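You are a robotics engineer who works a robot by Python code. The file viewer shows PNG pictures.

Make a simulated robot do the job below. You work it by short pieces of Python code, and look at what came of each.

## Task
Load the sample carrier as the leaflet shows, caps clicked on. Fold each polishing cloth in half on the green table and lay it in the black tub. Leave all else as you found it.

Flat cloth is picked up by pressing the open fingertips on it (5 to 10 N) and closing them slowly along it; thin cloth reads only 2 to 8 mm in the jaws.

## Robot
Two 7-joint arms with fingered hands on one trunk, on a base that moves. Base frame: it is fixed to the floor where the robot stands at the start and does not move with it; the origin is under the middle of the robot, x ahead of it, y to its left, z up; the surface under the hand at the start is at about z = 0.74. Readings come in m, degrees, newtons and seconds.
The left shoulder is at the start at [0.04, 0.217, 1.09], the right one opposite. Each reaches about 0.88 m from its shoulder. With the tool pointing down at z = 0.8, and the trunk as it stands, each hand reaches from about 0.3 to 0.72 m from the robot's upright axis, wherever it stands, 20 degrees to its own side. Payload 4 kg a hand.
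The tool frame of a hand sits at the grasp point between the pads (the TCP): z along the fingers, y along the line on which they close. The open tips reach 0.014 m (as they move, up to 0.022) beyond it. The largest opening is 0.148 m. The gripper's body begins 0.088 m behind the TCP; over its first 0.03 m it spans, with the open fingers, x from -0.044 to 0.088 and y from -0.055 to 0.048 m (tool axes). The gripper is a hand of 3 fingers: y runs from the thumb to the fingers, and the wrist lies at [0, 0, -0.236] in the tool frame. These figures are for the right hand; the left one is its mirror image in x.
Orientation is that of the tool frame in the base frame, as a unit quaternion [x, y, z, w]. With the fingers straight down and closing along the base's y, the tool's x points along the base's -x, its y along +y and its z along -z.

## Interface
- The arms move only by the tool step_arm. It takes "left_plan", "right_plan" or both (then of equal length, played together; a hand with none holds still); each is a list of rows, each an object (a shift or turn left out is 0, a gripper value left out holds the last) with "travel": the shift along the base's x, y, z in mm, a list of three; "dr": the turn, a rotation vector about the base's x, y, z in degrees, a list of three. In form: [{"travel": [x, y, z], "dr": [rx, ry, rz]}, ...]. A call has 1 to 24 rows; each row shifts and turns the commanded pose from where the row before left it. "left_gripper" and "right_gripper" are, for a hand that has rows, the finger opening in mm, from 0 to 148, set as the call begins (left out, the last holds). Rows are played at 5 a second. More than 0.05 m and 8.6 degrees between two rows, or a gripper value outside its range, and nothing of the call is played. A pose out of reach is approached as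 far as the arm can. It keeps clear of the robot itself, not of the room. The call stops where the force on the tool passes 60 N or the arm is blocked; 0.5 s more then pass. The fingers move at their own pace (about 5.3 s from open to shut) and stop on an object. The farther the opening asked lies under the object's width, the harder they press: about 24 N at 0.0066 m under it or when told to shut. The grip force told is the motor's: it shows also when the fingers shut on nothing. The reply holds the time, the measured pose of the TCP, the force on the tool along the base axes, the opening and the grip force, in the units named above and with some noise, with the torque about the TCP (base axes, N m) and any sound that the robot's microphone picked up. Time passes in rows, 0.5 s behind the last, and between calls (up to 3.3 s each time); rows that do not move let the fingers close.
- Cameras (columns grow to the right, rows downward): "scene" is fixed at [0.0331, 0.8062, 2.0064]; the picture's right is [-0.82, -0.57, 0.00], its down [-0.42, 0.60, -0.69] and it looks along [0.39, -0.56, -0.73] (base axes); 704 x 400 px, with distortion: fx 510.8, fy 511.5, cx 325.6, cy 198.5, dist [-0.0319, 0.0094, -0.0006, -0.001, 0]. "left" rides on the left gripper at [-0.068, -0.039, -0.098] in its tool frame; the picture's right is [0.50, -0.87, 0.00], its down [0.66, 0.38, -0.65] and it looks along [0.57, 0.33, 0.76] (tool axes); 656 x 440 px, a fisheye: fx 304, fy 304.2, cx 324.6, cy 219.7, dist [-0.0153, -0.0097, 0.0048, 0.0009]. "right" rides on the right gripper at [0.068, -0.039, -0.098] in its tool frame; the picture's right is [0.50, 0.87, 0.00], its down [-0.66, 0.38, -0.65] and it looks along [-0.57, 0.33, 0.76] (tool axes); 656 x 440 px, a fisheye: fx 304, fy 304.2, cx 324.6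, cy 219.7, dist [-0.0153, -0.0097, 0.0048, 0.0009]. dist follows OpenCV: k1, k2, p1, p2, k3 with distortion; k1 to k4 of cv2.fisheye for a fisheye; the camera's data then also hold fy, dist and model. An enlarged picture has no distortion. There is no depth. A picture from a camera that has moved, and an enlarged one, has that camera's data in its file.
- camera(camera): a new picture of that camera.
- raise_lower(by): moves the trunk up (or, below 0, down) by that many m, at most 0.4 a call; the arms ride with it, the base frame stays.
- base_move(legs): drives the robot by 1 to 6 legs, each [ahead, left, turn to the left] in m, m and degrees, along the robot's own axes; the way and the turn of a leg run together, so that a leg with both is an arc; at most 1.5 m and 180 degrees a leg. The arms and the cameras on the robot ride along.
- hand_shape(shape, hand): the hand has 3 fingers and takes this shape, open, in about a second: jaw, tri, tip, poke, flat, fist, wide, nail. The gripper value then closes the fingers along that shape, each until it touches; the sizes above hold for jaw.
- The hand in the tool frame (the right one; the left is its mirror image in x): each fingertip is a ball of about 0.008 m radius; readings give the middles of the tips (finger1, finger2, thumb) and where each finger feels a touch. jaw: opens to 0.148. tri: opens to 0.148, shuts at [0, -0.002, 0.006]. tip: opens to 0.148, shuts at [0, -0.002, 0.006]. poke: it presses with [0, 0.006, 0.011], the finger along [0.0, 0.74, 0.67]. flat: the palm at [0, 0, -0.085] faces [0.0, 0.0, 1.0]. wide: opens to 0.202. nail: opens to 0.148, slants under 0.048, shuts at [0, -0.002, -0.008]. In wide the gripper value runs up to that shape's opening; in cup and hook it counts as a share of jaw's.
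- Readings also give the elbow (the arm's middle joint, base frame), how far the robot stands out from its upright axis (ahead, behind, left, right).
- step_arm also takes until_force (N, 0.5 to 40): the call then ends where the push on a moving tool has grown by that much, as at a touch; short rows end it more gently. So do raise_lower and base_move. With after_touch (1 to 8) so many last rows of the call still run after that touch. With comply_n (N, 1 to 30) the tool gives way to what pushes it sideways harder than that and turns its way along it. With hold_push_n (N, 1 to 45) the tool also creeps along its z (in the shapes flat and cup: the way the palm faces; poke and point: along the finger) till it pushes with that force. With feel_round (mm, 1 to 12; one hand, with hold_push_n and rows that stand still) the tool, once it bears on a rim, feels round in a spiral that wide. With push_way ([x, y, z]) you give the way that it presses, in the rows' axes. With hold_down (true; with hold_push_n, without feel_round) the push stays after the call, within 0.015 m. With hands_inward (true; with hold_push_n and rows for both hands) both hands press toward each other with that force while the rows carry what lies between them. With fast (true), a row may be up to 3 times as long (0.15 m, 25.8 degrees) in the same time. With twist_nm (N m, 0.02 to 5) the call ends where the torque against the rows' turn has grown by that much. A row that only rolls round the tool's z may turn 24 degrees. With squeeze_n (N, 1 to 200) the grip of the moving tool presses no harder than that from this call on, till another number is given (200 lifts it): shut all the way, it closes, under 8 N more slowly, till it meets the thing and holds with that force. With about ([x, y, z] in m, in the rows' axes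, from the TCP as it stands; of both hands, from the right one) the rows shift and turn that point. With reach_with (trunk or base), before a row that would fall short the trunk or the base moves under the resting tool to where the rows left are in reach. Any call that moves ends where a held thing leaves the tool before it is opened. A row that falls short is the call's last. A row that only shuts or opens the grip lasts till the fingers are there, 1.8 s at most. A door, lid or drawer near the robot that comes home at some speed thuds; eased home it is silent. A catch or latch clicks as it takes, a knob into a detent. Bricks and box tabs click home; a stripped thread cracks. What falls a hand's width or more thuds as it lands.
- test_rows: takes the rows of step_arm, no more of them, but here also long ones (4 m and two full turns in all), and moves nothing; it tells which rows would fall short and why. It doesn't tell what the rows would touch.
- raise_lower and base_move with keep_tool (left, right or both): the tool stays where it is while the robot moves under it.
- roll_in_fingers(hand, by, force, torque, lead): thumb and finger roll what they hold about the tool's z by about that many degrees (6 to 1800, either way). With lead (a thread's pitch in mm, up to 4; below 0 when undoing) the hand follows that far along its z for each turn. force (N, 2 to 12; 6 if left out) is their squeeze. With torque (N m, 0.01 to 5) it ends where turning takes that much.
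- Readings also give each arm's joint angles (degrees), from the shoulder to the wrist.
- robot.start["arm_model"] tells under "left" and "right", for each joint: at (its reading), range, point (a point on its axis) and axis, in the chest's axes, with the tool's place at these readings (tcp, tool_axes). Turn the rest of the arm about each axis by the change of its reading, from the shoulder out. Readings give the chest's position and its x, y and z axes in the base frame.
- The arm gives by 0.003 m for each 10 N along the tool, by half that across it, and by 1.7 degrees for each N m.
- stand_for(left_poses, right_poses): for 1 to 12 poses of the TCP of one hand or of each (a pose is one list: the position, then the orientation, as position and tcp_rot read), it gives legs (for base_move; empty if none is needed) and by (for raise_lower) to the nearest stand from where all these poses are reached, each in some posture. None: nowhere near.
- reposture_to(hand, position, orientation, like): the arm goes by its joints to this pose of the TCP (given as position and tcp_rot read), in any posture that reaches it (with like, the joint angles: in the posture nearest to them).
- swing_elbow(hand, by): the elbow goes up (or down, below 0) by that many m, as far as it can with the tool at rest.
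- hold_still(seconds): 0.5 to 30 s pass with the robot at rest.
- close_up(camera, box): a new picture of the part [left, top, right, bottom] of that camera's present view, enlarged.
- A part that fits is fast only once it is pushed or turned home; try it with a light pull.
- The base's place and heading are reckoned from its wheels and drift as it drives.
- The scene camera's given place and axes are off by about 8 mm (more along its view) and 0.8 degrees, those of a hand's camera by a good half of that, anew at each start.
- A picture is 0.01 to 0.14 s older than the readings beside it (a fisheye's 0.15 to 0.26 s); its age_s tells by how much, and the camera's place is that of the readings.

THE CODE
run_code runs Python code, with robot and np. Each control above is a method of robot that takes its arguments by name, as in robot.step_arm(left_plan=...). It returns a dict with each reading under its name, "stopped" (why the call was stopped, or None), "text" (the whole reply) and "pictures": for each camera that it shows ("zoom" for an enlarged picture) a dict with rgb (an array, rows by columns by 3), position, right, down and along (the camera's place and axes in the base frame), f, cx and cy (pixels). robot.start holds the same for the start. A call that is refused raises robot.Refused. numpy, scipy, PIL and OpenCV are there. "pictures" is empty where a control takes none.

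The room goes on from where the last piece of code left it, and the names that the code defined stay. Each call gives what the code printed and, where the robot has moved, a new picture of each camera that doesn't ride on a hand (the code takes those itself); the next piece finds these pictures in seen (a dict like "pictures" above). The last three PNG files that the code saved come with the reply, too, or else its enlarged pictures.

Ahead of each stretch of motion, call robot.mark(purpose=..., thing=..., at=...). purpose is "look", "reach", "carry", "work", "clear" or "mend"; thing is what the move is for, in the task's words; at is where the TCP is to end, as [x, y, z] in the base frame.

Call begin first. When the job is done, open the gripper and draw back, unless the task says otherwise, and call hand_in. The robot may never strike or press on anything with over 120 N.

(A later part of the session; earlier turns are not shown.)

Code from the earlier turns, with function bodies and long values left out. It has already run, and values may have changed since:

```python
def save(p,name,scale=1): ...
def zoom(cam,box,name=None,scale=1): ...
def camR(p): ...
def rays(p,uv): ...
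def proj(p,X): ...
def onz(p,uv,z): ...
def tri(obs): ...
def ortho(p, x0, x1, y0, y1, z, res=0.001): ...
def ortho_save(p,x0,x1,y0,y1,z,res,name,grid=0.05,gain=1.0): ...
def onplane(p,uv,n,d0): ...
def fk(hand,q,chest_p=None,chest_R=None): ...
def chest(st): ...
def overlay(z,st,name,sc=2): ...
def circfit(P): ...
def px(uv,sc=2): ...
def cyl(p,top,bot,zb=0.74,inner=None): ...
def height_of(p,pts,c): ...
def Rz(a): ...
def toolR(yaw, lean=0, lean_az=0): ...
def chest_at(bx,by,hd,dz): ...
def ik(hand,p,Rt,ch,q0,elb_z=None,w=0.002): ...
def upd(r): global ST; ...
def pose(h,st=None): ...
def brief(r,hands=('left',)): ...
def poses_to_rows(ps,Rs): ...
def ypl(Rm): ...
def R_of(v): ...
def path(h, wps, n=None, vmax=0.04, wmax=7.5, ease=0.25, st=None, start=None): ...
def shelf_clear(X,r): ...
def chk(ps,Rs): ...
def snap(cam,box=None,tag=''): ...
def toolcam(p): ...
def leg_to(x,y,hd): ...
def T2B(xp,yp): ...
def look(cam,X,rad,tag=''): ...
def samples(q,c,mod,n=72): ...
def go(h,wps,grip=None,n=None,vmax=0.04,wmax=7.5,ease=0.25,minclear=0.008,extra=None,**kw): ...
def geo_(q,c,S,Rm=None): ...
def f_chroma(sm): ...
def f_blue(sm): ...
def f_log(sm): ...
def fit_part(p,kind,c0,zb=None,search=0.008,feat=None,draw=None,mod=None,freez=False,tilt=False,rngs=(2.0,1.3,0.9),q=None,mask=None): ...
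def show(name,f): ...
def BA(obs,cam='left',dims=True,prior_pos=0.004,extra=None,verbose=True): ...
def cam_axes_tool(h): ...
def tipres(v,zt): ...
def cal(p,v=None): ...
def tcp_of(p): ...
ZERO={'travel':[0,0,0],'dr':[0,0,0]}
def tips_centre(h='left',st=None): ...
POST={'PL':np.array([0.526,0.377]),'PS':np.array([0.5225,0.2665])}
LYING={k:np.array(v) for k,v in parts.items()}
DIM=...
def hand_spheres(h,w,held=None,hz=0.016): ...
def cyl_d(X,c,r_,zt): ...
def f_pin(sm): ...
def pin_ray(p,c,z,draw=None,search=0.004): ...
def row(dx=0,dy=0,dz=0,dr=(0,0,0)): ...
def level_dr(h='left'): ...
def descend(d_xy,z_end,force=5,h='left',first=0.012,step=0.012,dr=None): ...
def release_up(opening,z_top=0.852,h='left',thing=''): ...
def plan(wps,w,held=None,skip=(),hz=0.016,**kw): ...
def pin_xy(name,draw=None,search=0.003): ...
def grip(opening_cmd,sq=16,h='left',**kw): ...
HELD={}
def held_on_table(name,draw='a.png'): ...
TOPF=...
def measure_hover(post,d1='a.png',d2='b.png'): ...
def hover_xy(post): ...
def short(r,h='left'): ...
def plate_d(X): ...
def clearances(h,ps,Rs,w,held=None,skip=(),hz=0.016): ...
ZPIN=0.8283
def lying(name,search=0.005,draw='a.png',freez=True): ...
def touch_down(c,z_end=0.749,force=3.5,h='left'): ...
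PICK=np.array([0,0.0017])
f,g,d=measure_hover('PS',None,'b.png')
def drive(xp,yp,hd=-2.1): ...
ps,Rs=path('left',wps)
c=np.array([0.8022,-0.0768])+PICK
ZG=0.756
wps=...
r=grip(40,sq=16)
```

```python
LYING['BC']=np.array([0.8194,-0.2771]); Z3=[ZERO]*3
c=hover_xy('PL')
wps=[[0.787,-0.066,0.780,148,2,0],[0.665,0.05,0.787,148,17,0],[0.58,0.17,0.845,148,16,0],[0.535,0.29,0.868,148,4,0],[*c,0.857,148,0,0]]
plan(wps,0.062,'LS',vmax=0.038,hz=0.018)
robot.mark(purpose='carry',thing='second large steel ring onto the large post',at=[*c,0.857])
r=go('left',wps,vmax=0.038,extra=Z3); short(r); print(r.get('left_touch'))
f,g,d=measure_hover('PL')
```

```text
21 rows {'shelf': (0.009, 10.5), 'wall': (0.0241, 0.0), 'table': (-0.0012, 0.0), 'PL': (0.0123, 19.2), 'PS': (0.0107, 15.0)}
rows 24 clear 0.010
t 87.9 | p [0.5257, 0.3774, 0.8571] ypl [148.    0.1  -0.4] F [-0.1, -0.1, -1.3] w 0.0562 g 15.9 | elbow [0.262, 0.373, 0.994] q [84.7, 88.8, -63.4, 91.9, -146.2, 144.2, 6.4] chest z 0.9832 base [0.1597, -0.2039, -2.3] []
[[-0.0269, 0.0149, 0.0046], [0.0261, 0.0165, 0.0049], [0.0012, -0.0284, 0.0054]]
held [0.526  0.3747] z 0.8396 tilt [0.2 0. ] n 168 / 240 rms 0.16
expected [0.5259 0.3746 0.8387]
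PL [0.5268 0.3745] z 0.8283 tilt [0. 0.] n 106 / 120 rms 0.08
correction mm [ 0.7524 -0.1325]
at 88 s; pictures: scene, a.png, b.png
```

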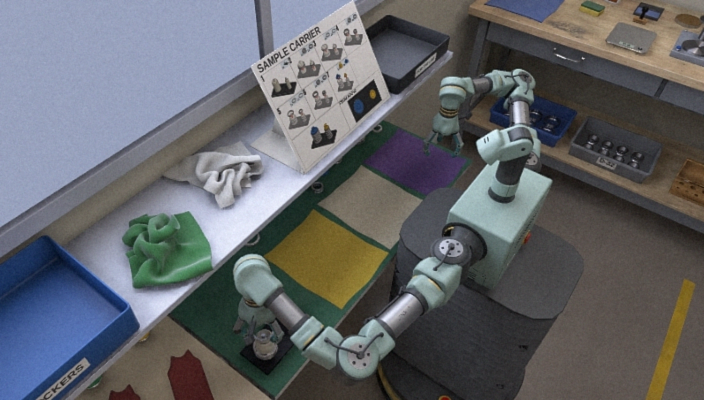

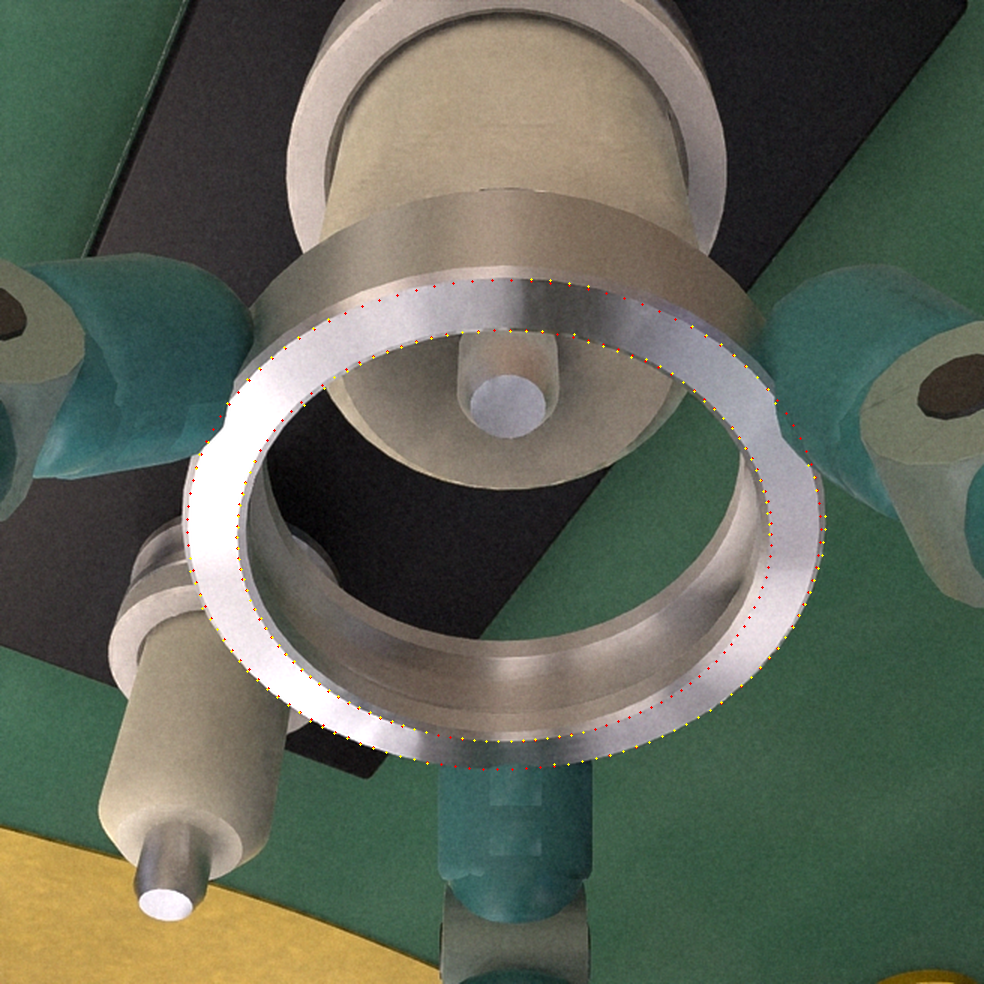

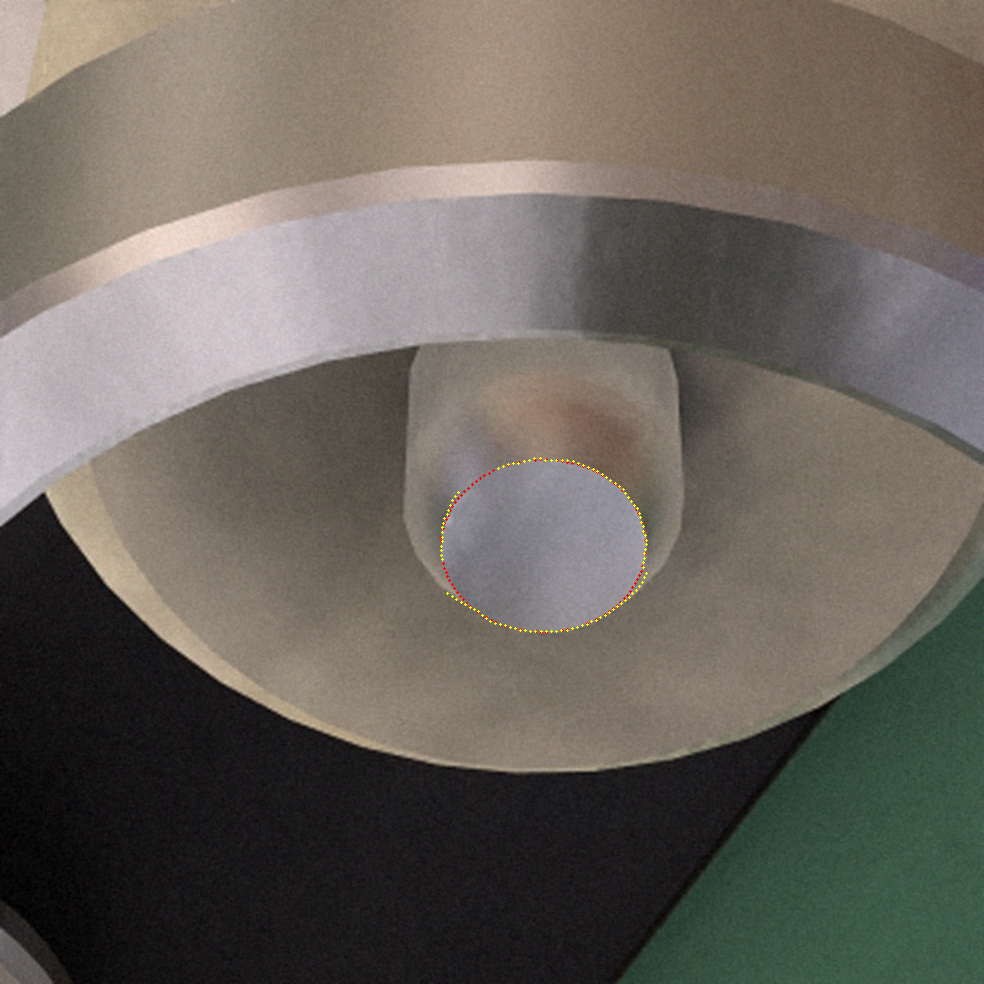

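```python
POST['PS']=POST['PS']+(g['c']-POST['PL']); POST['PL']=g['c'].copy()
robot.mark(purpose='carry',thing='second large steel ring onto the large post',at=[*hover_xy('PL'),0.794])
r=descend(d,0.790,force=5,dr=(-f['tilt'][0],-f['tilt'][1],0)); short(r)
assert r['left_position'][2]<0.798
r=release_up(72,0.852,thing='second large steel ring'); short(r)
save(look('left',[*POST['PL'],0.79],0.055),'a.png',1.5)
c=LYING['SS2']+PICK
wps=[[0.535,0.29,0.864,148,4,0],[0.575,0.15,0.84,148,16,0],[0.65,-0.02,0.785,148,16,0],[c[0]-0.04,c[1]+0.03,0.781,148,0,0],[c[0]-0.006,c[1]+0.003,0.777,148,0,0],[*c,ZG,148,0,0]]
plan(wps,0.062,n=24,ease=0.18)
ps,Rs=path('left',wps,n=24,ease=0.18); print(np.linalg.norm(np.diff(ps,axis=0),axis=1).max(),robot.test_rows(left_plan=poses_to_rows(ps,Rs))['text'])
```

```text
t 89.9 | p [0.5264, 0.3781, 0.8289] ypl [148.   -0.1  -0.2] F [-1.4, 1.7, -2.0] w 0.0566 g 15.8 | elbow [0.254, 0.374, 0.992] q [80.5, 90.1, -64.9, 93.2, -138.2, 133.4, 14.5] chest z 0.9831 base [0.1597, -0.2039, -2.3] ["stopped in row 4 (left hand): the force on the tool changed by as much as was asked; the commanded pose now lies on the row's line, as far along as the tool got"]
Traceback (most recent call last):
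  File "code48", line 5, in <module>
    assert r['left_position'][2]<0.798
           ^^^^^^^^^^^^^^^^^^^^^^^^^^^
AssertionError
at 90 s; pictures: scene
```

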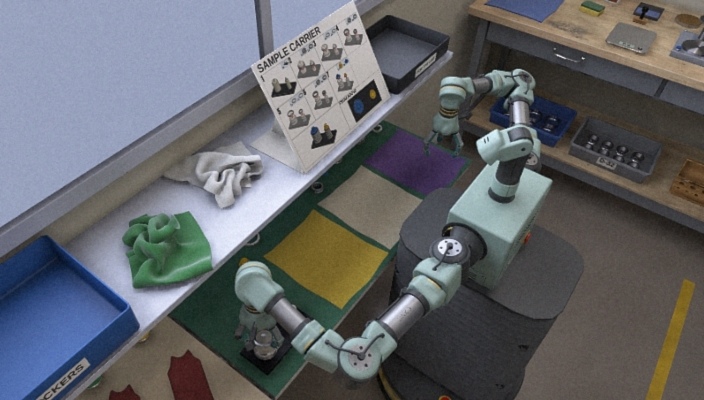

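```python
print(r['left_torque'],r.get('left_touch'))
f,g,d=measure_hover('PL')
```

```text
[0.01, -0.01, -0.01] [[-0.0281, 0.0142, 0.0048], [0.0256, 0.0159, 0.0052], [0.0008, -0.0291, 0.0045]]
held [0.5265 0.3755] z 0.8112 tilt [ 0.4 -0.1] n 156 / 240 rms 0.16
expected [0.5267 0.3755 0.8104]
PL [0.5235 0.3788] z 0.8283 tilt [0. 0.] n 56 / 120 rms 0.20
correction mm [-3.0252  3.2946]
at 90 s; pictures: a.png, b.png
```

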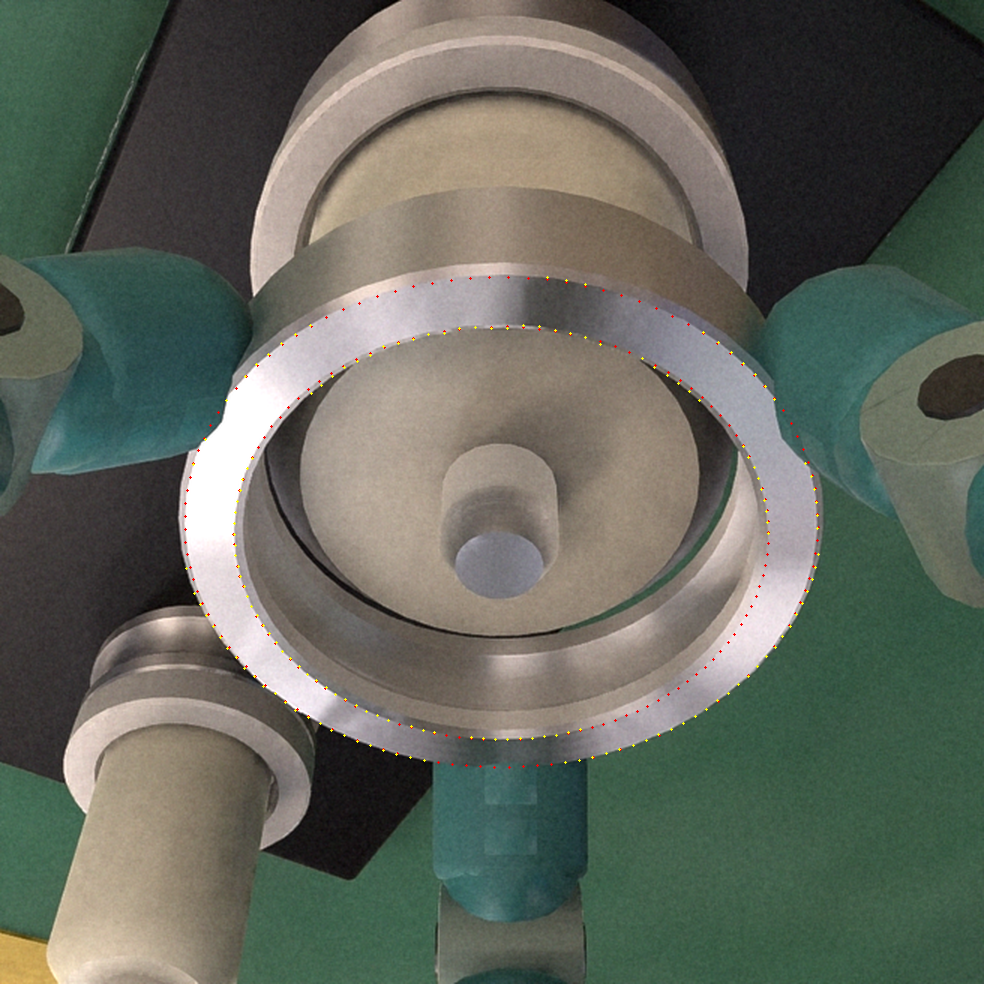

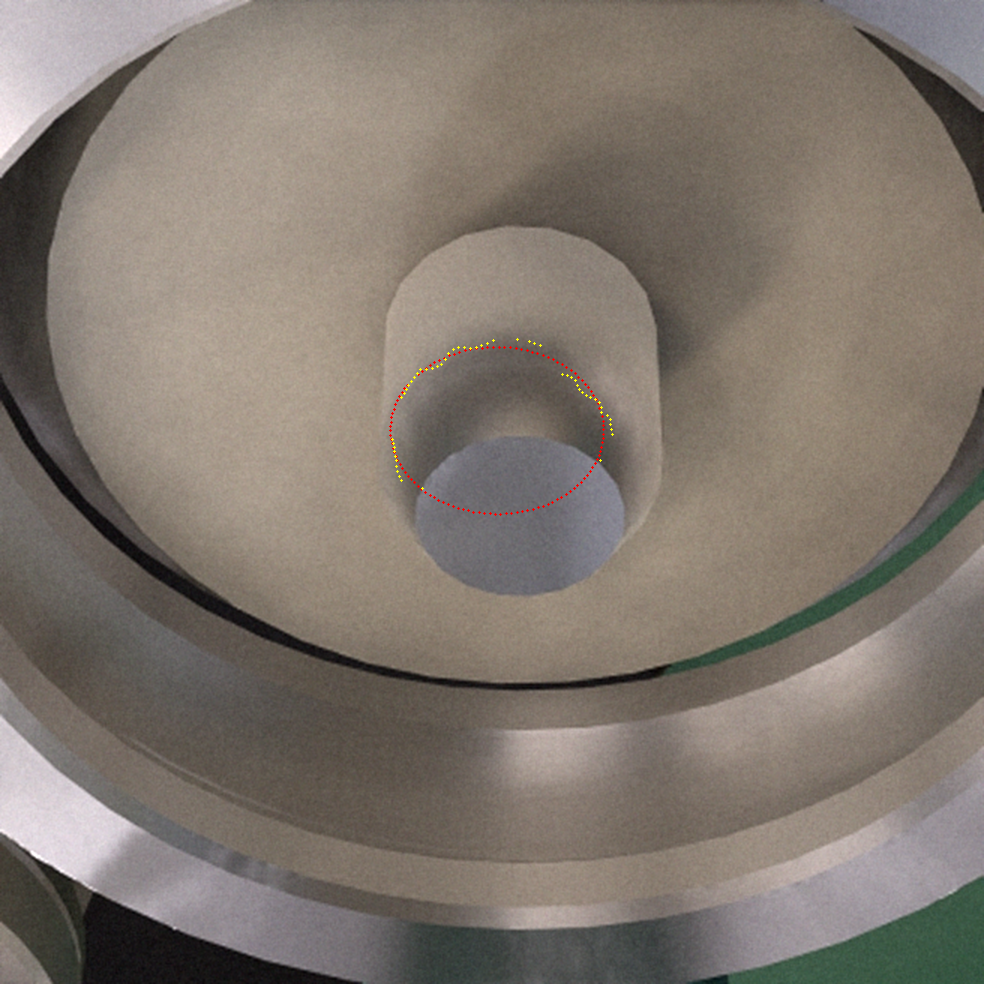

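```python
def f_pin2(sm):
    ch=sm/(sm.sum(2,keepdims=True)+6); return ch[...,2]-0.5*(ch[...,0]+ch[...,1])
def pin_xy(name,draw=None,search=0.003):
    p=look('left',[*POST[name],0.825],0.02); return fit_part(p,'pin',POST[name],zb=ZPIN,mod=[(0.0042,0,'all',1)],feat=f_pin2,search=search,rngs=(0.8,0.5,0.4),draw=draw)
g=pin_xy('PL','b.png'); show('PL',g); print(g['c']-f['c'])
q=cal(f['p'])
for zt in (0.814,0.815,0.816): print(zt,circfit(onz(q,px([[300,470],[699,470],[350,370],[645,360],[500,635],[380,597],[630,590]],1.5),zt)))
```

```text
PL [0.5264 0.3754] z 0.8283 tilt [0. 0.] n 120 / 120 rms 0.05
[-0.0002 -0.0001]
0.814 (array([0.5271, 0.3743]), np.float64(0.02068168081023809), np.float64(0.0002656673953260221))
0.815 (array([0.5268, 0.3749]), np.float64(0.020498259218423926), np.float64(0.00026331124560144626))
0.816 (array([0.5264, 0.3756]), np.float64(0.02031483762661343), np.float64(0.0002609550958769173))
at 90 s; pictures: b.png
```

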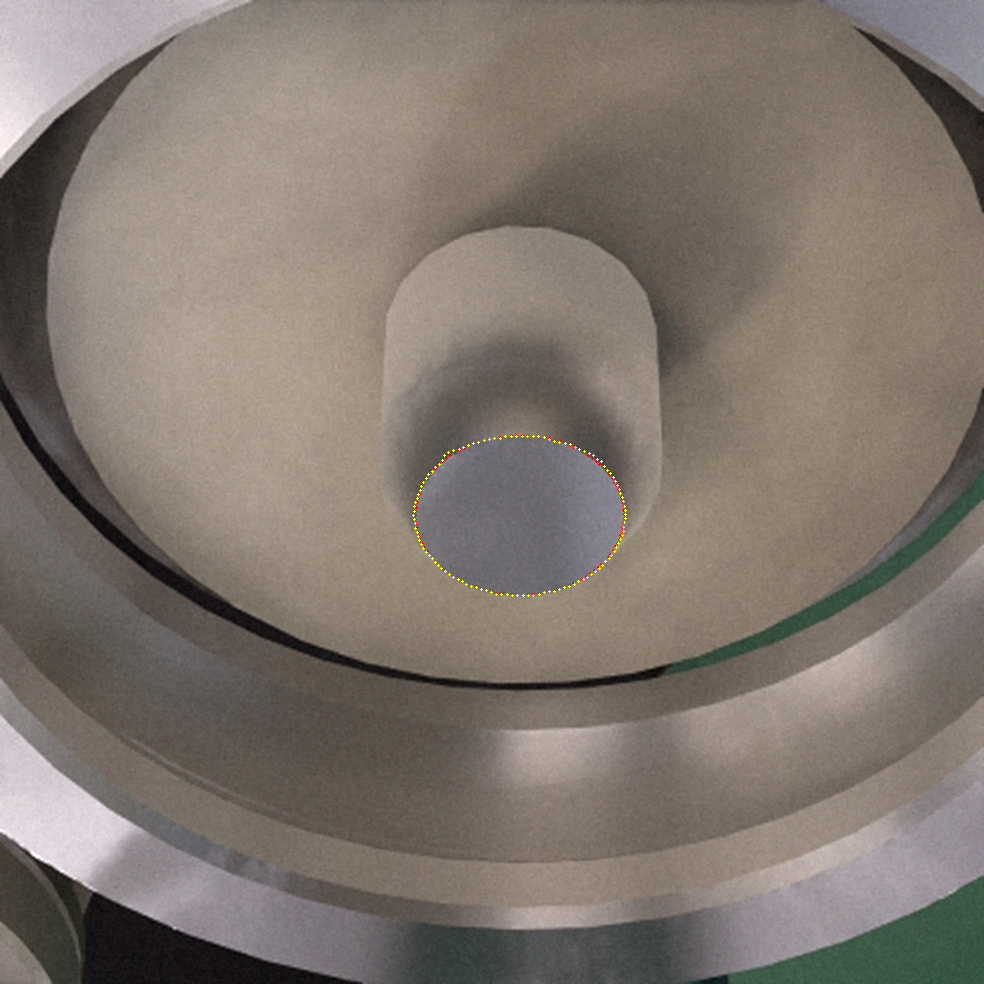

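```python
POST['PL']=g['c'].copy()
r=descend([-0.0002,0.0],0.790,force=7,dr=(0,0,0),first=0.006,step=0.008); short(r); print(r['left_torque'])
save(look('left',[*POST['PL'],0.80],0.05),'a.png',1.5)
```

```text
t 92.3 | p [0.5265, 0.378, 0.794] ypl [148.    0.2  -0.6] F [-1.0, 1.4, 0.3] w 0.0562 g 15.7 | elbow [0.247, 0.375, 0.991] q [76.6, 91.5, -68.1, 94.2, -130.2, 121.4, 21.8] chest z 0.9831 base [0.1597, -0.2039, -2.3] ["stopped in row 6 (left hand): the force on the tool changed by as much as was asked; the commanded pose now lies on the row's line, as far along as the tool got"]
[0.11, 0.11, 0.0]
at 92 s; pictures: scene, a.png
```

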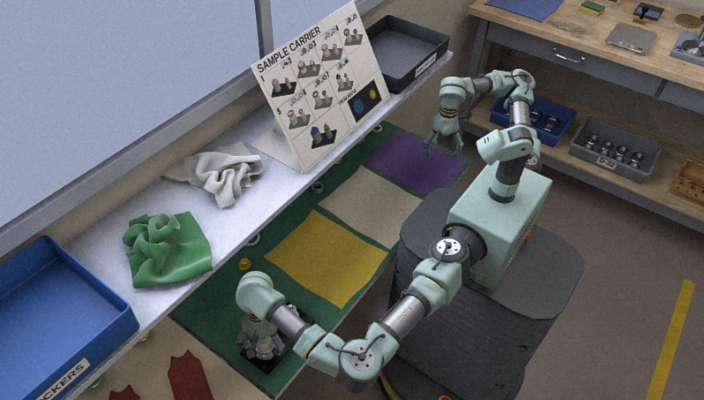

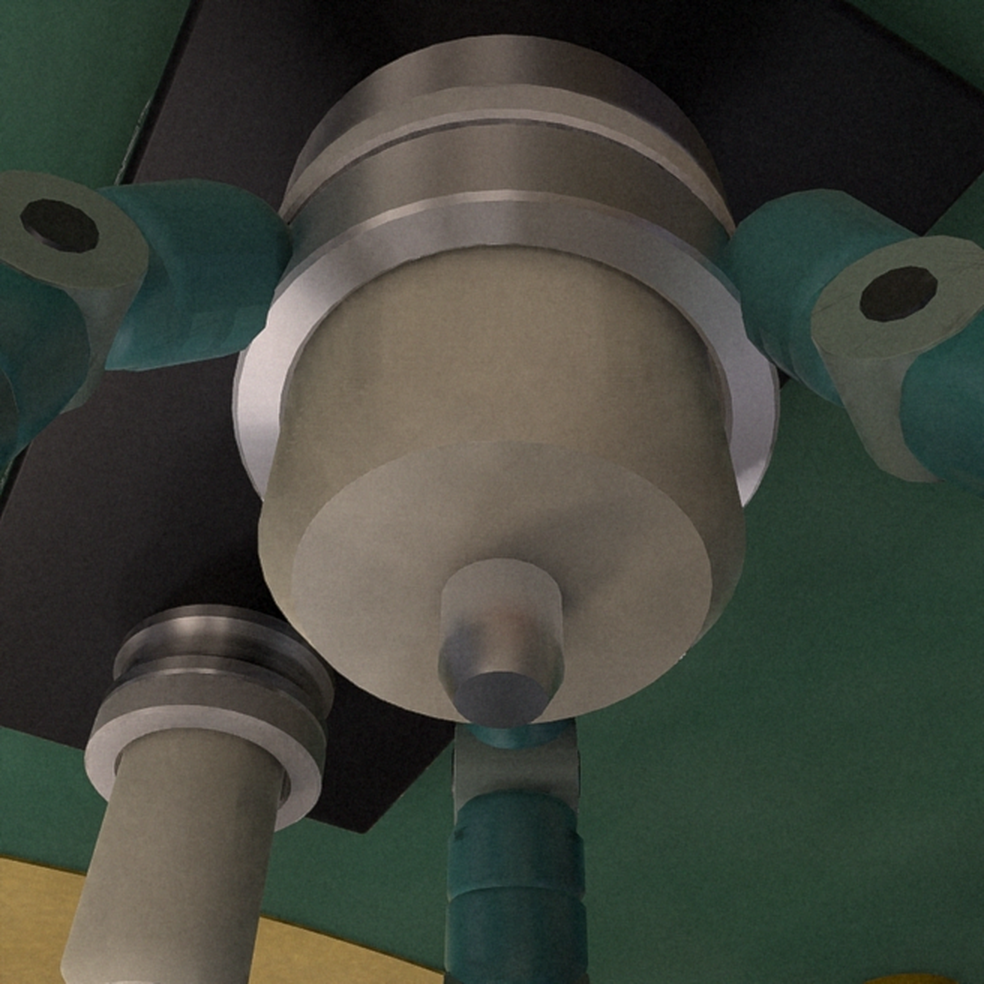

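```python
r=release_up(72,0.852,thing='second large steel ring'); short(r)
save(look('left',[*POST['PL'],0.79],0.055),'a.png',1.5)
c=LYING['SS2']+PICK
wps=[[0.535,0.29,0.864,148,4,0],[0.575,0.15,0.838,148,17,0],[0.65,-0.02,0.785,148,18,0],[c[0]-0.04,c[1]+0.03,0.781,148,2,0],[c[0]-0.006,c[1]+0.003,0.777,148,0,0],[*c,ZG,148,0,0]]
plan(wps,0.062,n=24,ease=0.18)
ps,Rs=path('left',wps,n=24,ease=0.18); print(np.linalg.norm(np.diff(ps,axis=0),axis=1).round(3),robot.test_rows(left_plan=poses_to_rows(ps,Rs))['text'])
```

```text
t 95.0 | p [0.5267, 0.3775, 0.8514] ypl [148.    0.3  -0.8] F [0.2, -0.1, -0.5] w 0.0718 g 0.0 | elbow [0.26, 0.374, 0.993] q [81.2, 89.1, -61.1, 91.8, -143.9, 141.5, 8.4] chest z 0.9832 base [0.1597, -0.2039, -2.3] []
24 rows {'shelf': (0.0178, 19.5), 'table': (0.0027, 24.0), 'PL': (0.0178, 2.0), 'PS': (0.0153, 5.5), 'SS2': (0.0064, 23.5), 'BC': (0.0105, 24.0)}
[0.011 0.016 0.022 0.027 0.032 0.032 0.032 0.032 0.032 0.032 0.032 0.032 0.032 0.032 0.032 0.032 0.032 0.032 0.032 0.032 0.027 0.022 0.015 0.011] every row is in reach
left fingertips at the last pose, as now bent (base frame): [[0.729, -0.191, 0.75], [0.793, -0.232, 0.75], [0.796, -0.155, 0.75]]
at 95 s; pictures: scene, a.png
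```

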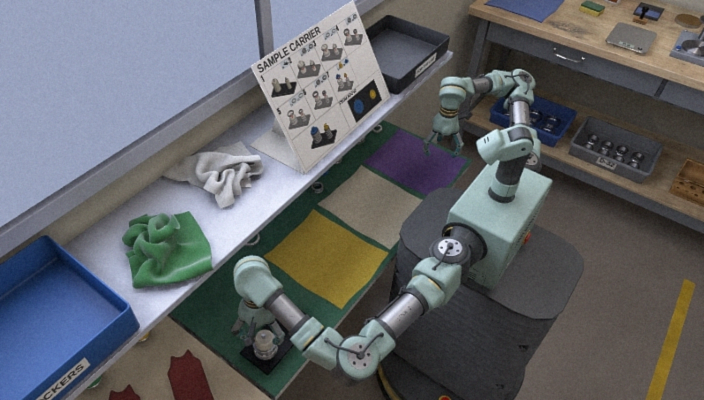

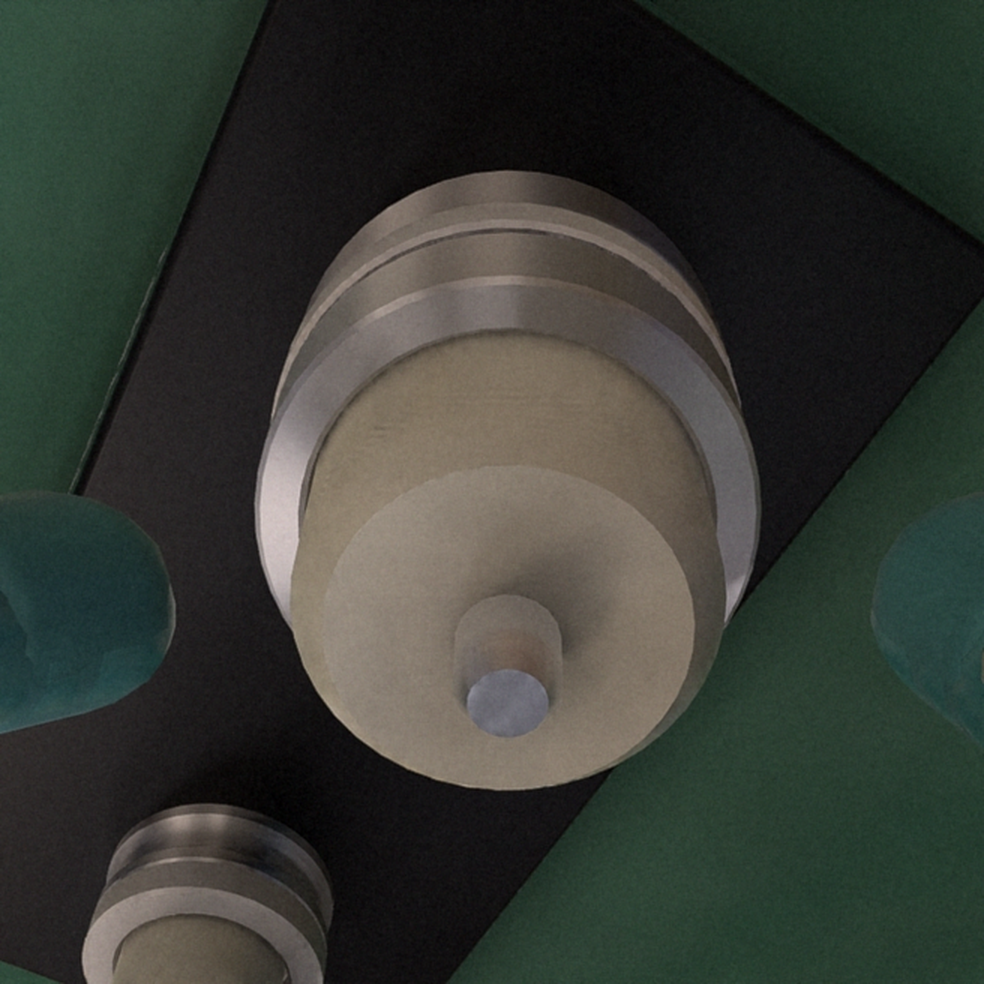

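```python
robot.mark(purpose='reach',thing='second small steel ring',at=[*c,ZG])
r=go('left',wps,grip=59,n=24,ease=0.18); short(r)
r=grip(20,sq=16); short(r); f=held_on_table('SS2'); LYING.pop('SS2')
for nm,dr in [('BC','b.png'),('SS3','c.png')]:
    f=lying(nm,search=0.008,draw=dr,freez=False)
```

```text
rows 24 clear 0.018
t 100.9 | p [0.773, -0.1928, 0.7561] ypl [148.    0.    0.5] F [-0.3, 0.3, 0.3] w 0.0596 g 0.0 | elbow [0.577, 0.009, 0.969] q [86.8, 6.8, -80.1, 57.6, -138.4, 118.8, 70.3] chest z 0.983 base [0.1597, -0.2039, -2.3] []
t 102.1 | p [0.7729, -0.193, 0.756] ypl [148.    0.    0.5] F [0.0, -0.1, 0.4] w 0.0381 g 16.0 | elbow [0.577, 0.009, 0.969] q [86.8, 6.8, -80.1, 57.6, -138.4, 118.8, 70.3] chest z 0.983 base [0.1597, -0.2039, -2.3] []
SS2 [ 0.773  -0.1958] z 0.7382 tilt [0. 0.] n 151 / 196 rms 0.20
in the tool frame [0.0016 0.0025 0.0177] tips (array([-0.0002,  0.0014]), np.float64(0.02521869842038184), array([0.0045, 0.0058, 0.0046])) touch [[-0.0188, 0.01, 0.0047], [0.0175, 0.0106, 0.0043], [0.0, -0.0185, 0.0049]]
BC [ 0.8188 -0.2793] z 0.7383 tilt [0. 0.] n 68 / 82 rms 0.17
SS3 [ 0.8047 -0.3574] z 0.7383 tilt [0. 0.] n 112 / 112 rms 0.26
at 102 s; pictures: scene, a.png, b.png, c.png
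```

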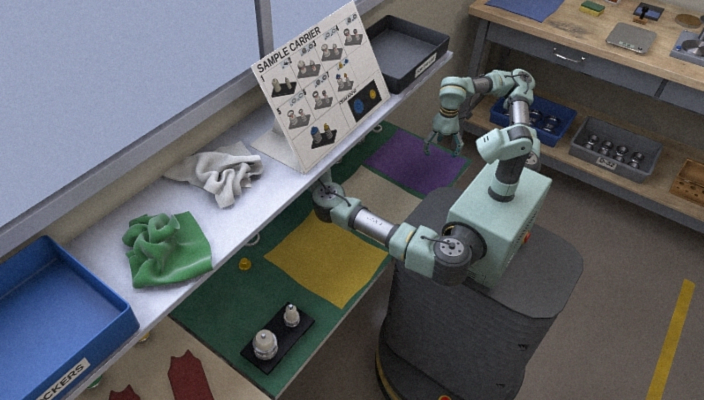

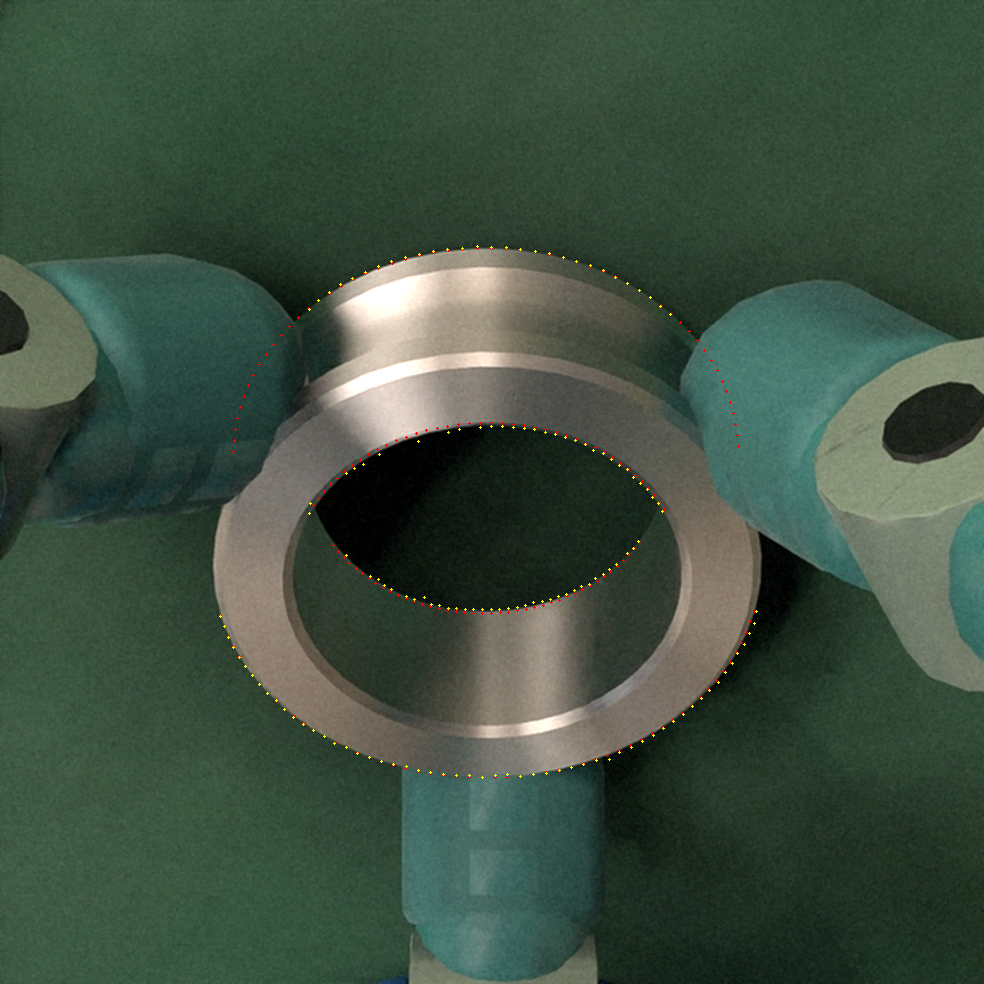

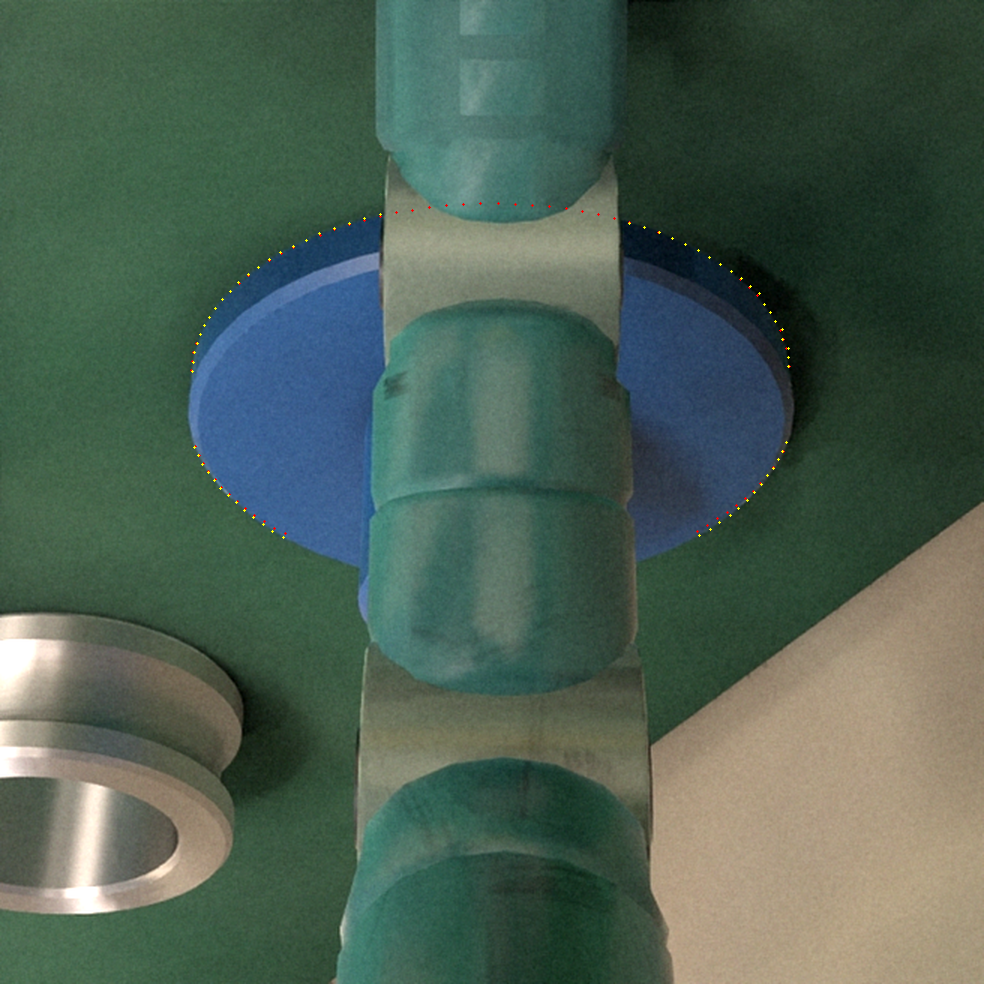

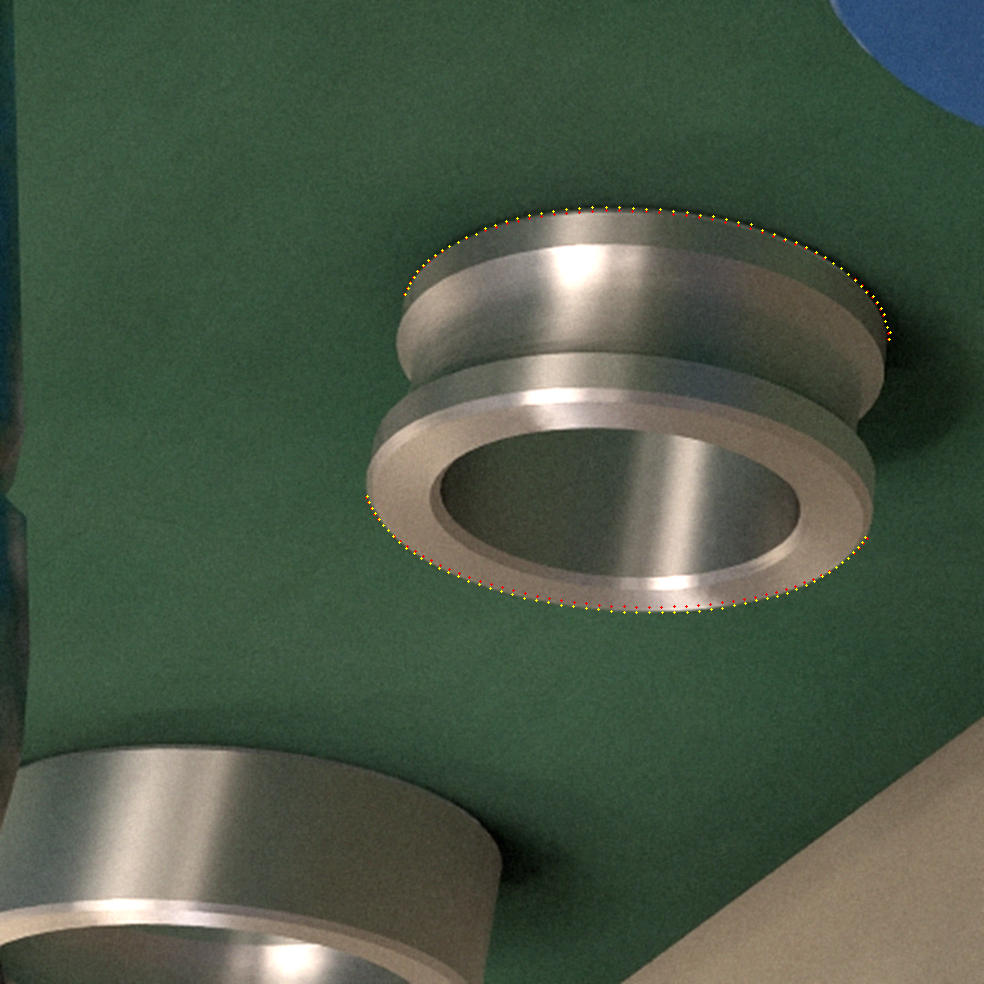

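```python
LYING['SS3']=np.array([0.8047,-0.3574]); LYING['BC']=np.array([0.8188,-0.2785])
def pin_xy(name,draw=None,search=0.003,side='all'):
    p=look('left',[*POST[name],0.825],0.02); return fit_part(p,'pin',POST[name],zb=ZPIN,mod=[(0.0042,0,side,1)],feat=f_pin2,search=search,rngs=(0.8,0.5,0.4),draw=draw)
def measure_hover(post,d1='a.png',d2='b.png',side='all',search=0.004):
    k=HELD['kind']; t,Rm=pose('left'); X=t+Rm@HELD['off']
    p=look('left',X+[0,0,0.008],DIM[k][0]+0.016); t,Rm=tcp_of(p); X=t+Rm@HELD['off']
    f=fit_part(p,k,X[:2],zb=X[2],search=0.0,freez=True,tilt=True,feat=f_log,mod=TOPF[k],draw=d1,rngs=(1.2,0.7,0.45)); show('held',f); print('expected',X)
    g=pin_xy(post,d2,search=search,side=side); show(post,g); d=g['c']-f['c']; print('correction mm',d*1e3)
    return f,g,d
c=hover_xy('PS')
wps=[[0.76,-0.18,0.779,148,2,0],[0.655,-0.02,0.787,148,18,0],[0.565,0.14,0.842,148,14,0],[0.53,0.23,0.859,148,3,0],[*c,0.8525,148,0,0]]
plan(wps,0.042,'SS',vmax=0.038,hz=0.018)
robot.mark(purpose='carry',thing='second small steel ring onto the small post',at=[*c,0.8525])
r=go('left',wps,vmax=0.038,extra=Z3); short(r); print(r.get('left_touch'))
f,g,d=measure_hover('PS',side='far')
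```

```text
20 rows {'shelf': (0.017, 11.2), 'table': (-0.001, 0.0), 'PS': (0.0063, 18.8), 'BC': (0.0158, 0.0)}
rows 23 clear 0.017
t 107.6 | p [0.5232, 0.2689, 0.8525] ypl [148.1  -0.   -0.1] F [0.0, 0.2, 0.0] w 0.0381 g 16.3 | elbow [0.278, 0.371, 0.995] q [92.0, 86.2, -71.2, 111.7, -136.0, 140.3, 33.3] chest z 0.9826 base [0.1597, -0.2039, -2.3] []
[[-0.0173, 0.0101, 0.0046], [0.0175, 0.0099, 0.0051], [-0.0003, -0.0192, 0.0045]]
held [0.5233 0.2661] z 0.8353 tilt [0.7 0.2] n 167 / 240 rms 0.15
expected [0.5233 0.266  0.8348]
PS [0.5191 0.2674] z 0.8283 tilt [0. 0.] n 17 / 56 rms 0.20
correction mm [-4.1754  1.3299]
at 108 s; pictures: scene, a.png, b.png
```

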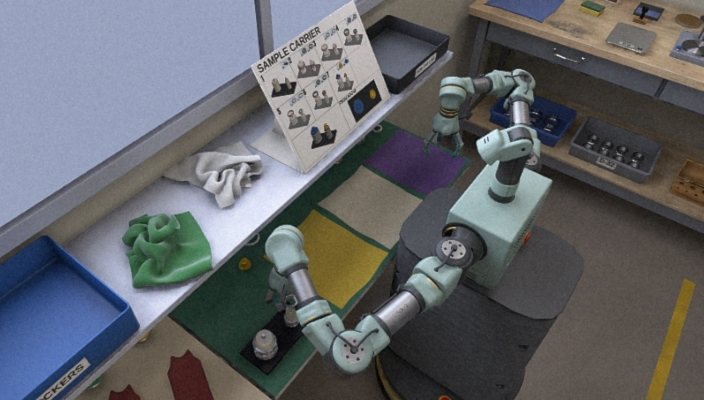

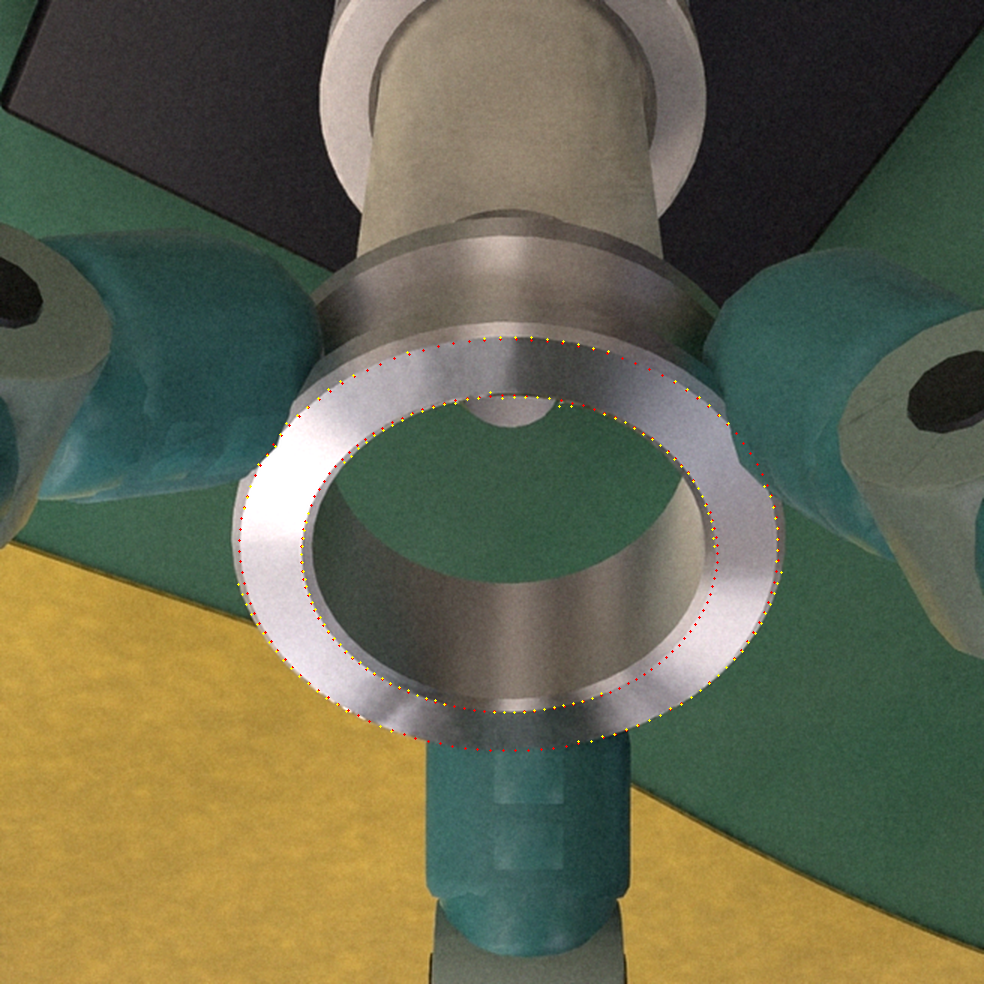

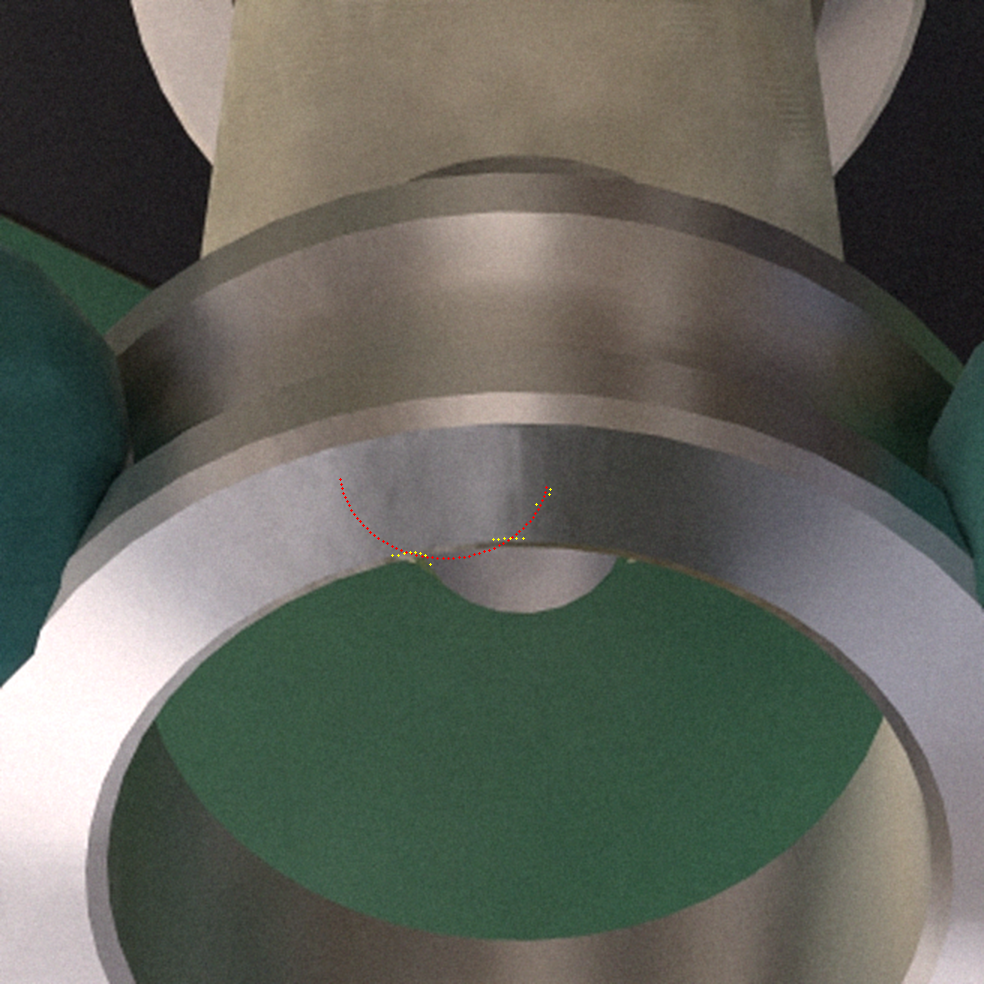

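```python
g=fit_part(g['p'],'pin',POST['PS'],zb=ZPIN,mod=[(0.0042,0,'far',1)],feat=f_chroma,search=0.0,rngs=(0.9,0.5,0.4),draw='b.png'); show('PS',g)
m=circfit(onz(cal(g['p']),px([[525,612],[445,578],[605,577],[480,602],[570,602]],1.5),ZPIN)); print('by hand',m)
d=g['c']-f['c']; print(d*1e3); assert np.linalg.norm(m[0]-g['c'])<0.0008
POST['PS']=g['c'].copy()
robot.mark(purpose='carry',thing='second small steel ring onto the small post',at=[*hover_xy('PS'),0.794])
r=descend(d,0.790,force=6,dr=(-f['tilt'][0]*0.6,-f['tilt'][1]*0.6,0)); short(r)
save(look('left',[*POST['PS'],0.80],0.045),'a.png',1.5)
```

```text
PS [0.5232 0.2664] z 0.8283 tilt [0. 0.] n 47 / 56 rms 0.05
by hand (array([0.5233, 0.2665]), np.float64(0.004031886091009568), np.float64(1.7857777267768105e-05))
[-0.1113  0.3318]
t 110.9 | p [0.5229, 0.2704, 0.7932] ypl [148.1   0.2  -0.4] F [-1.9, 1.7, 0.3] w 0.0385 g 16.4 | elbow [0.263, 0.373, 0.987] q [83.3, 88.9, -74.0, 114.0, -127.7, 121.4, 44.2] chest z 0.9825 base [0.1597, -0.2039, -2.3] ["stopped in row 6 (left hand): the force on the tool changed by as much as was asked; the commanded pose now lies on the row's line, as far along as the tool got"]
at 111 s; pictures: scene, b.png, a.png
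```

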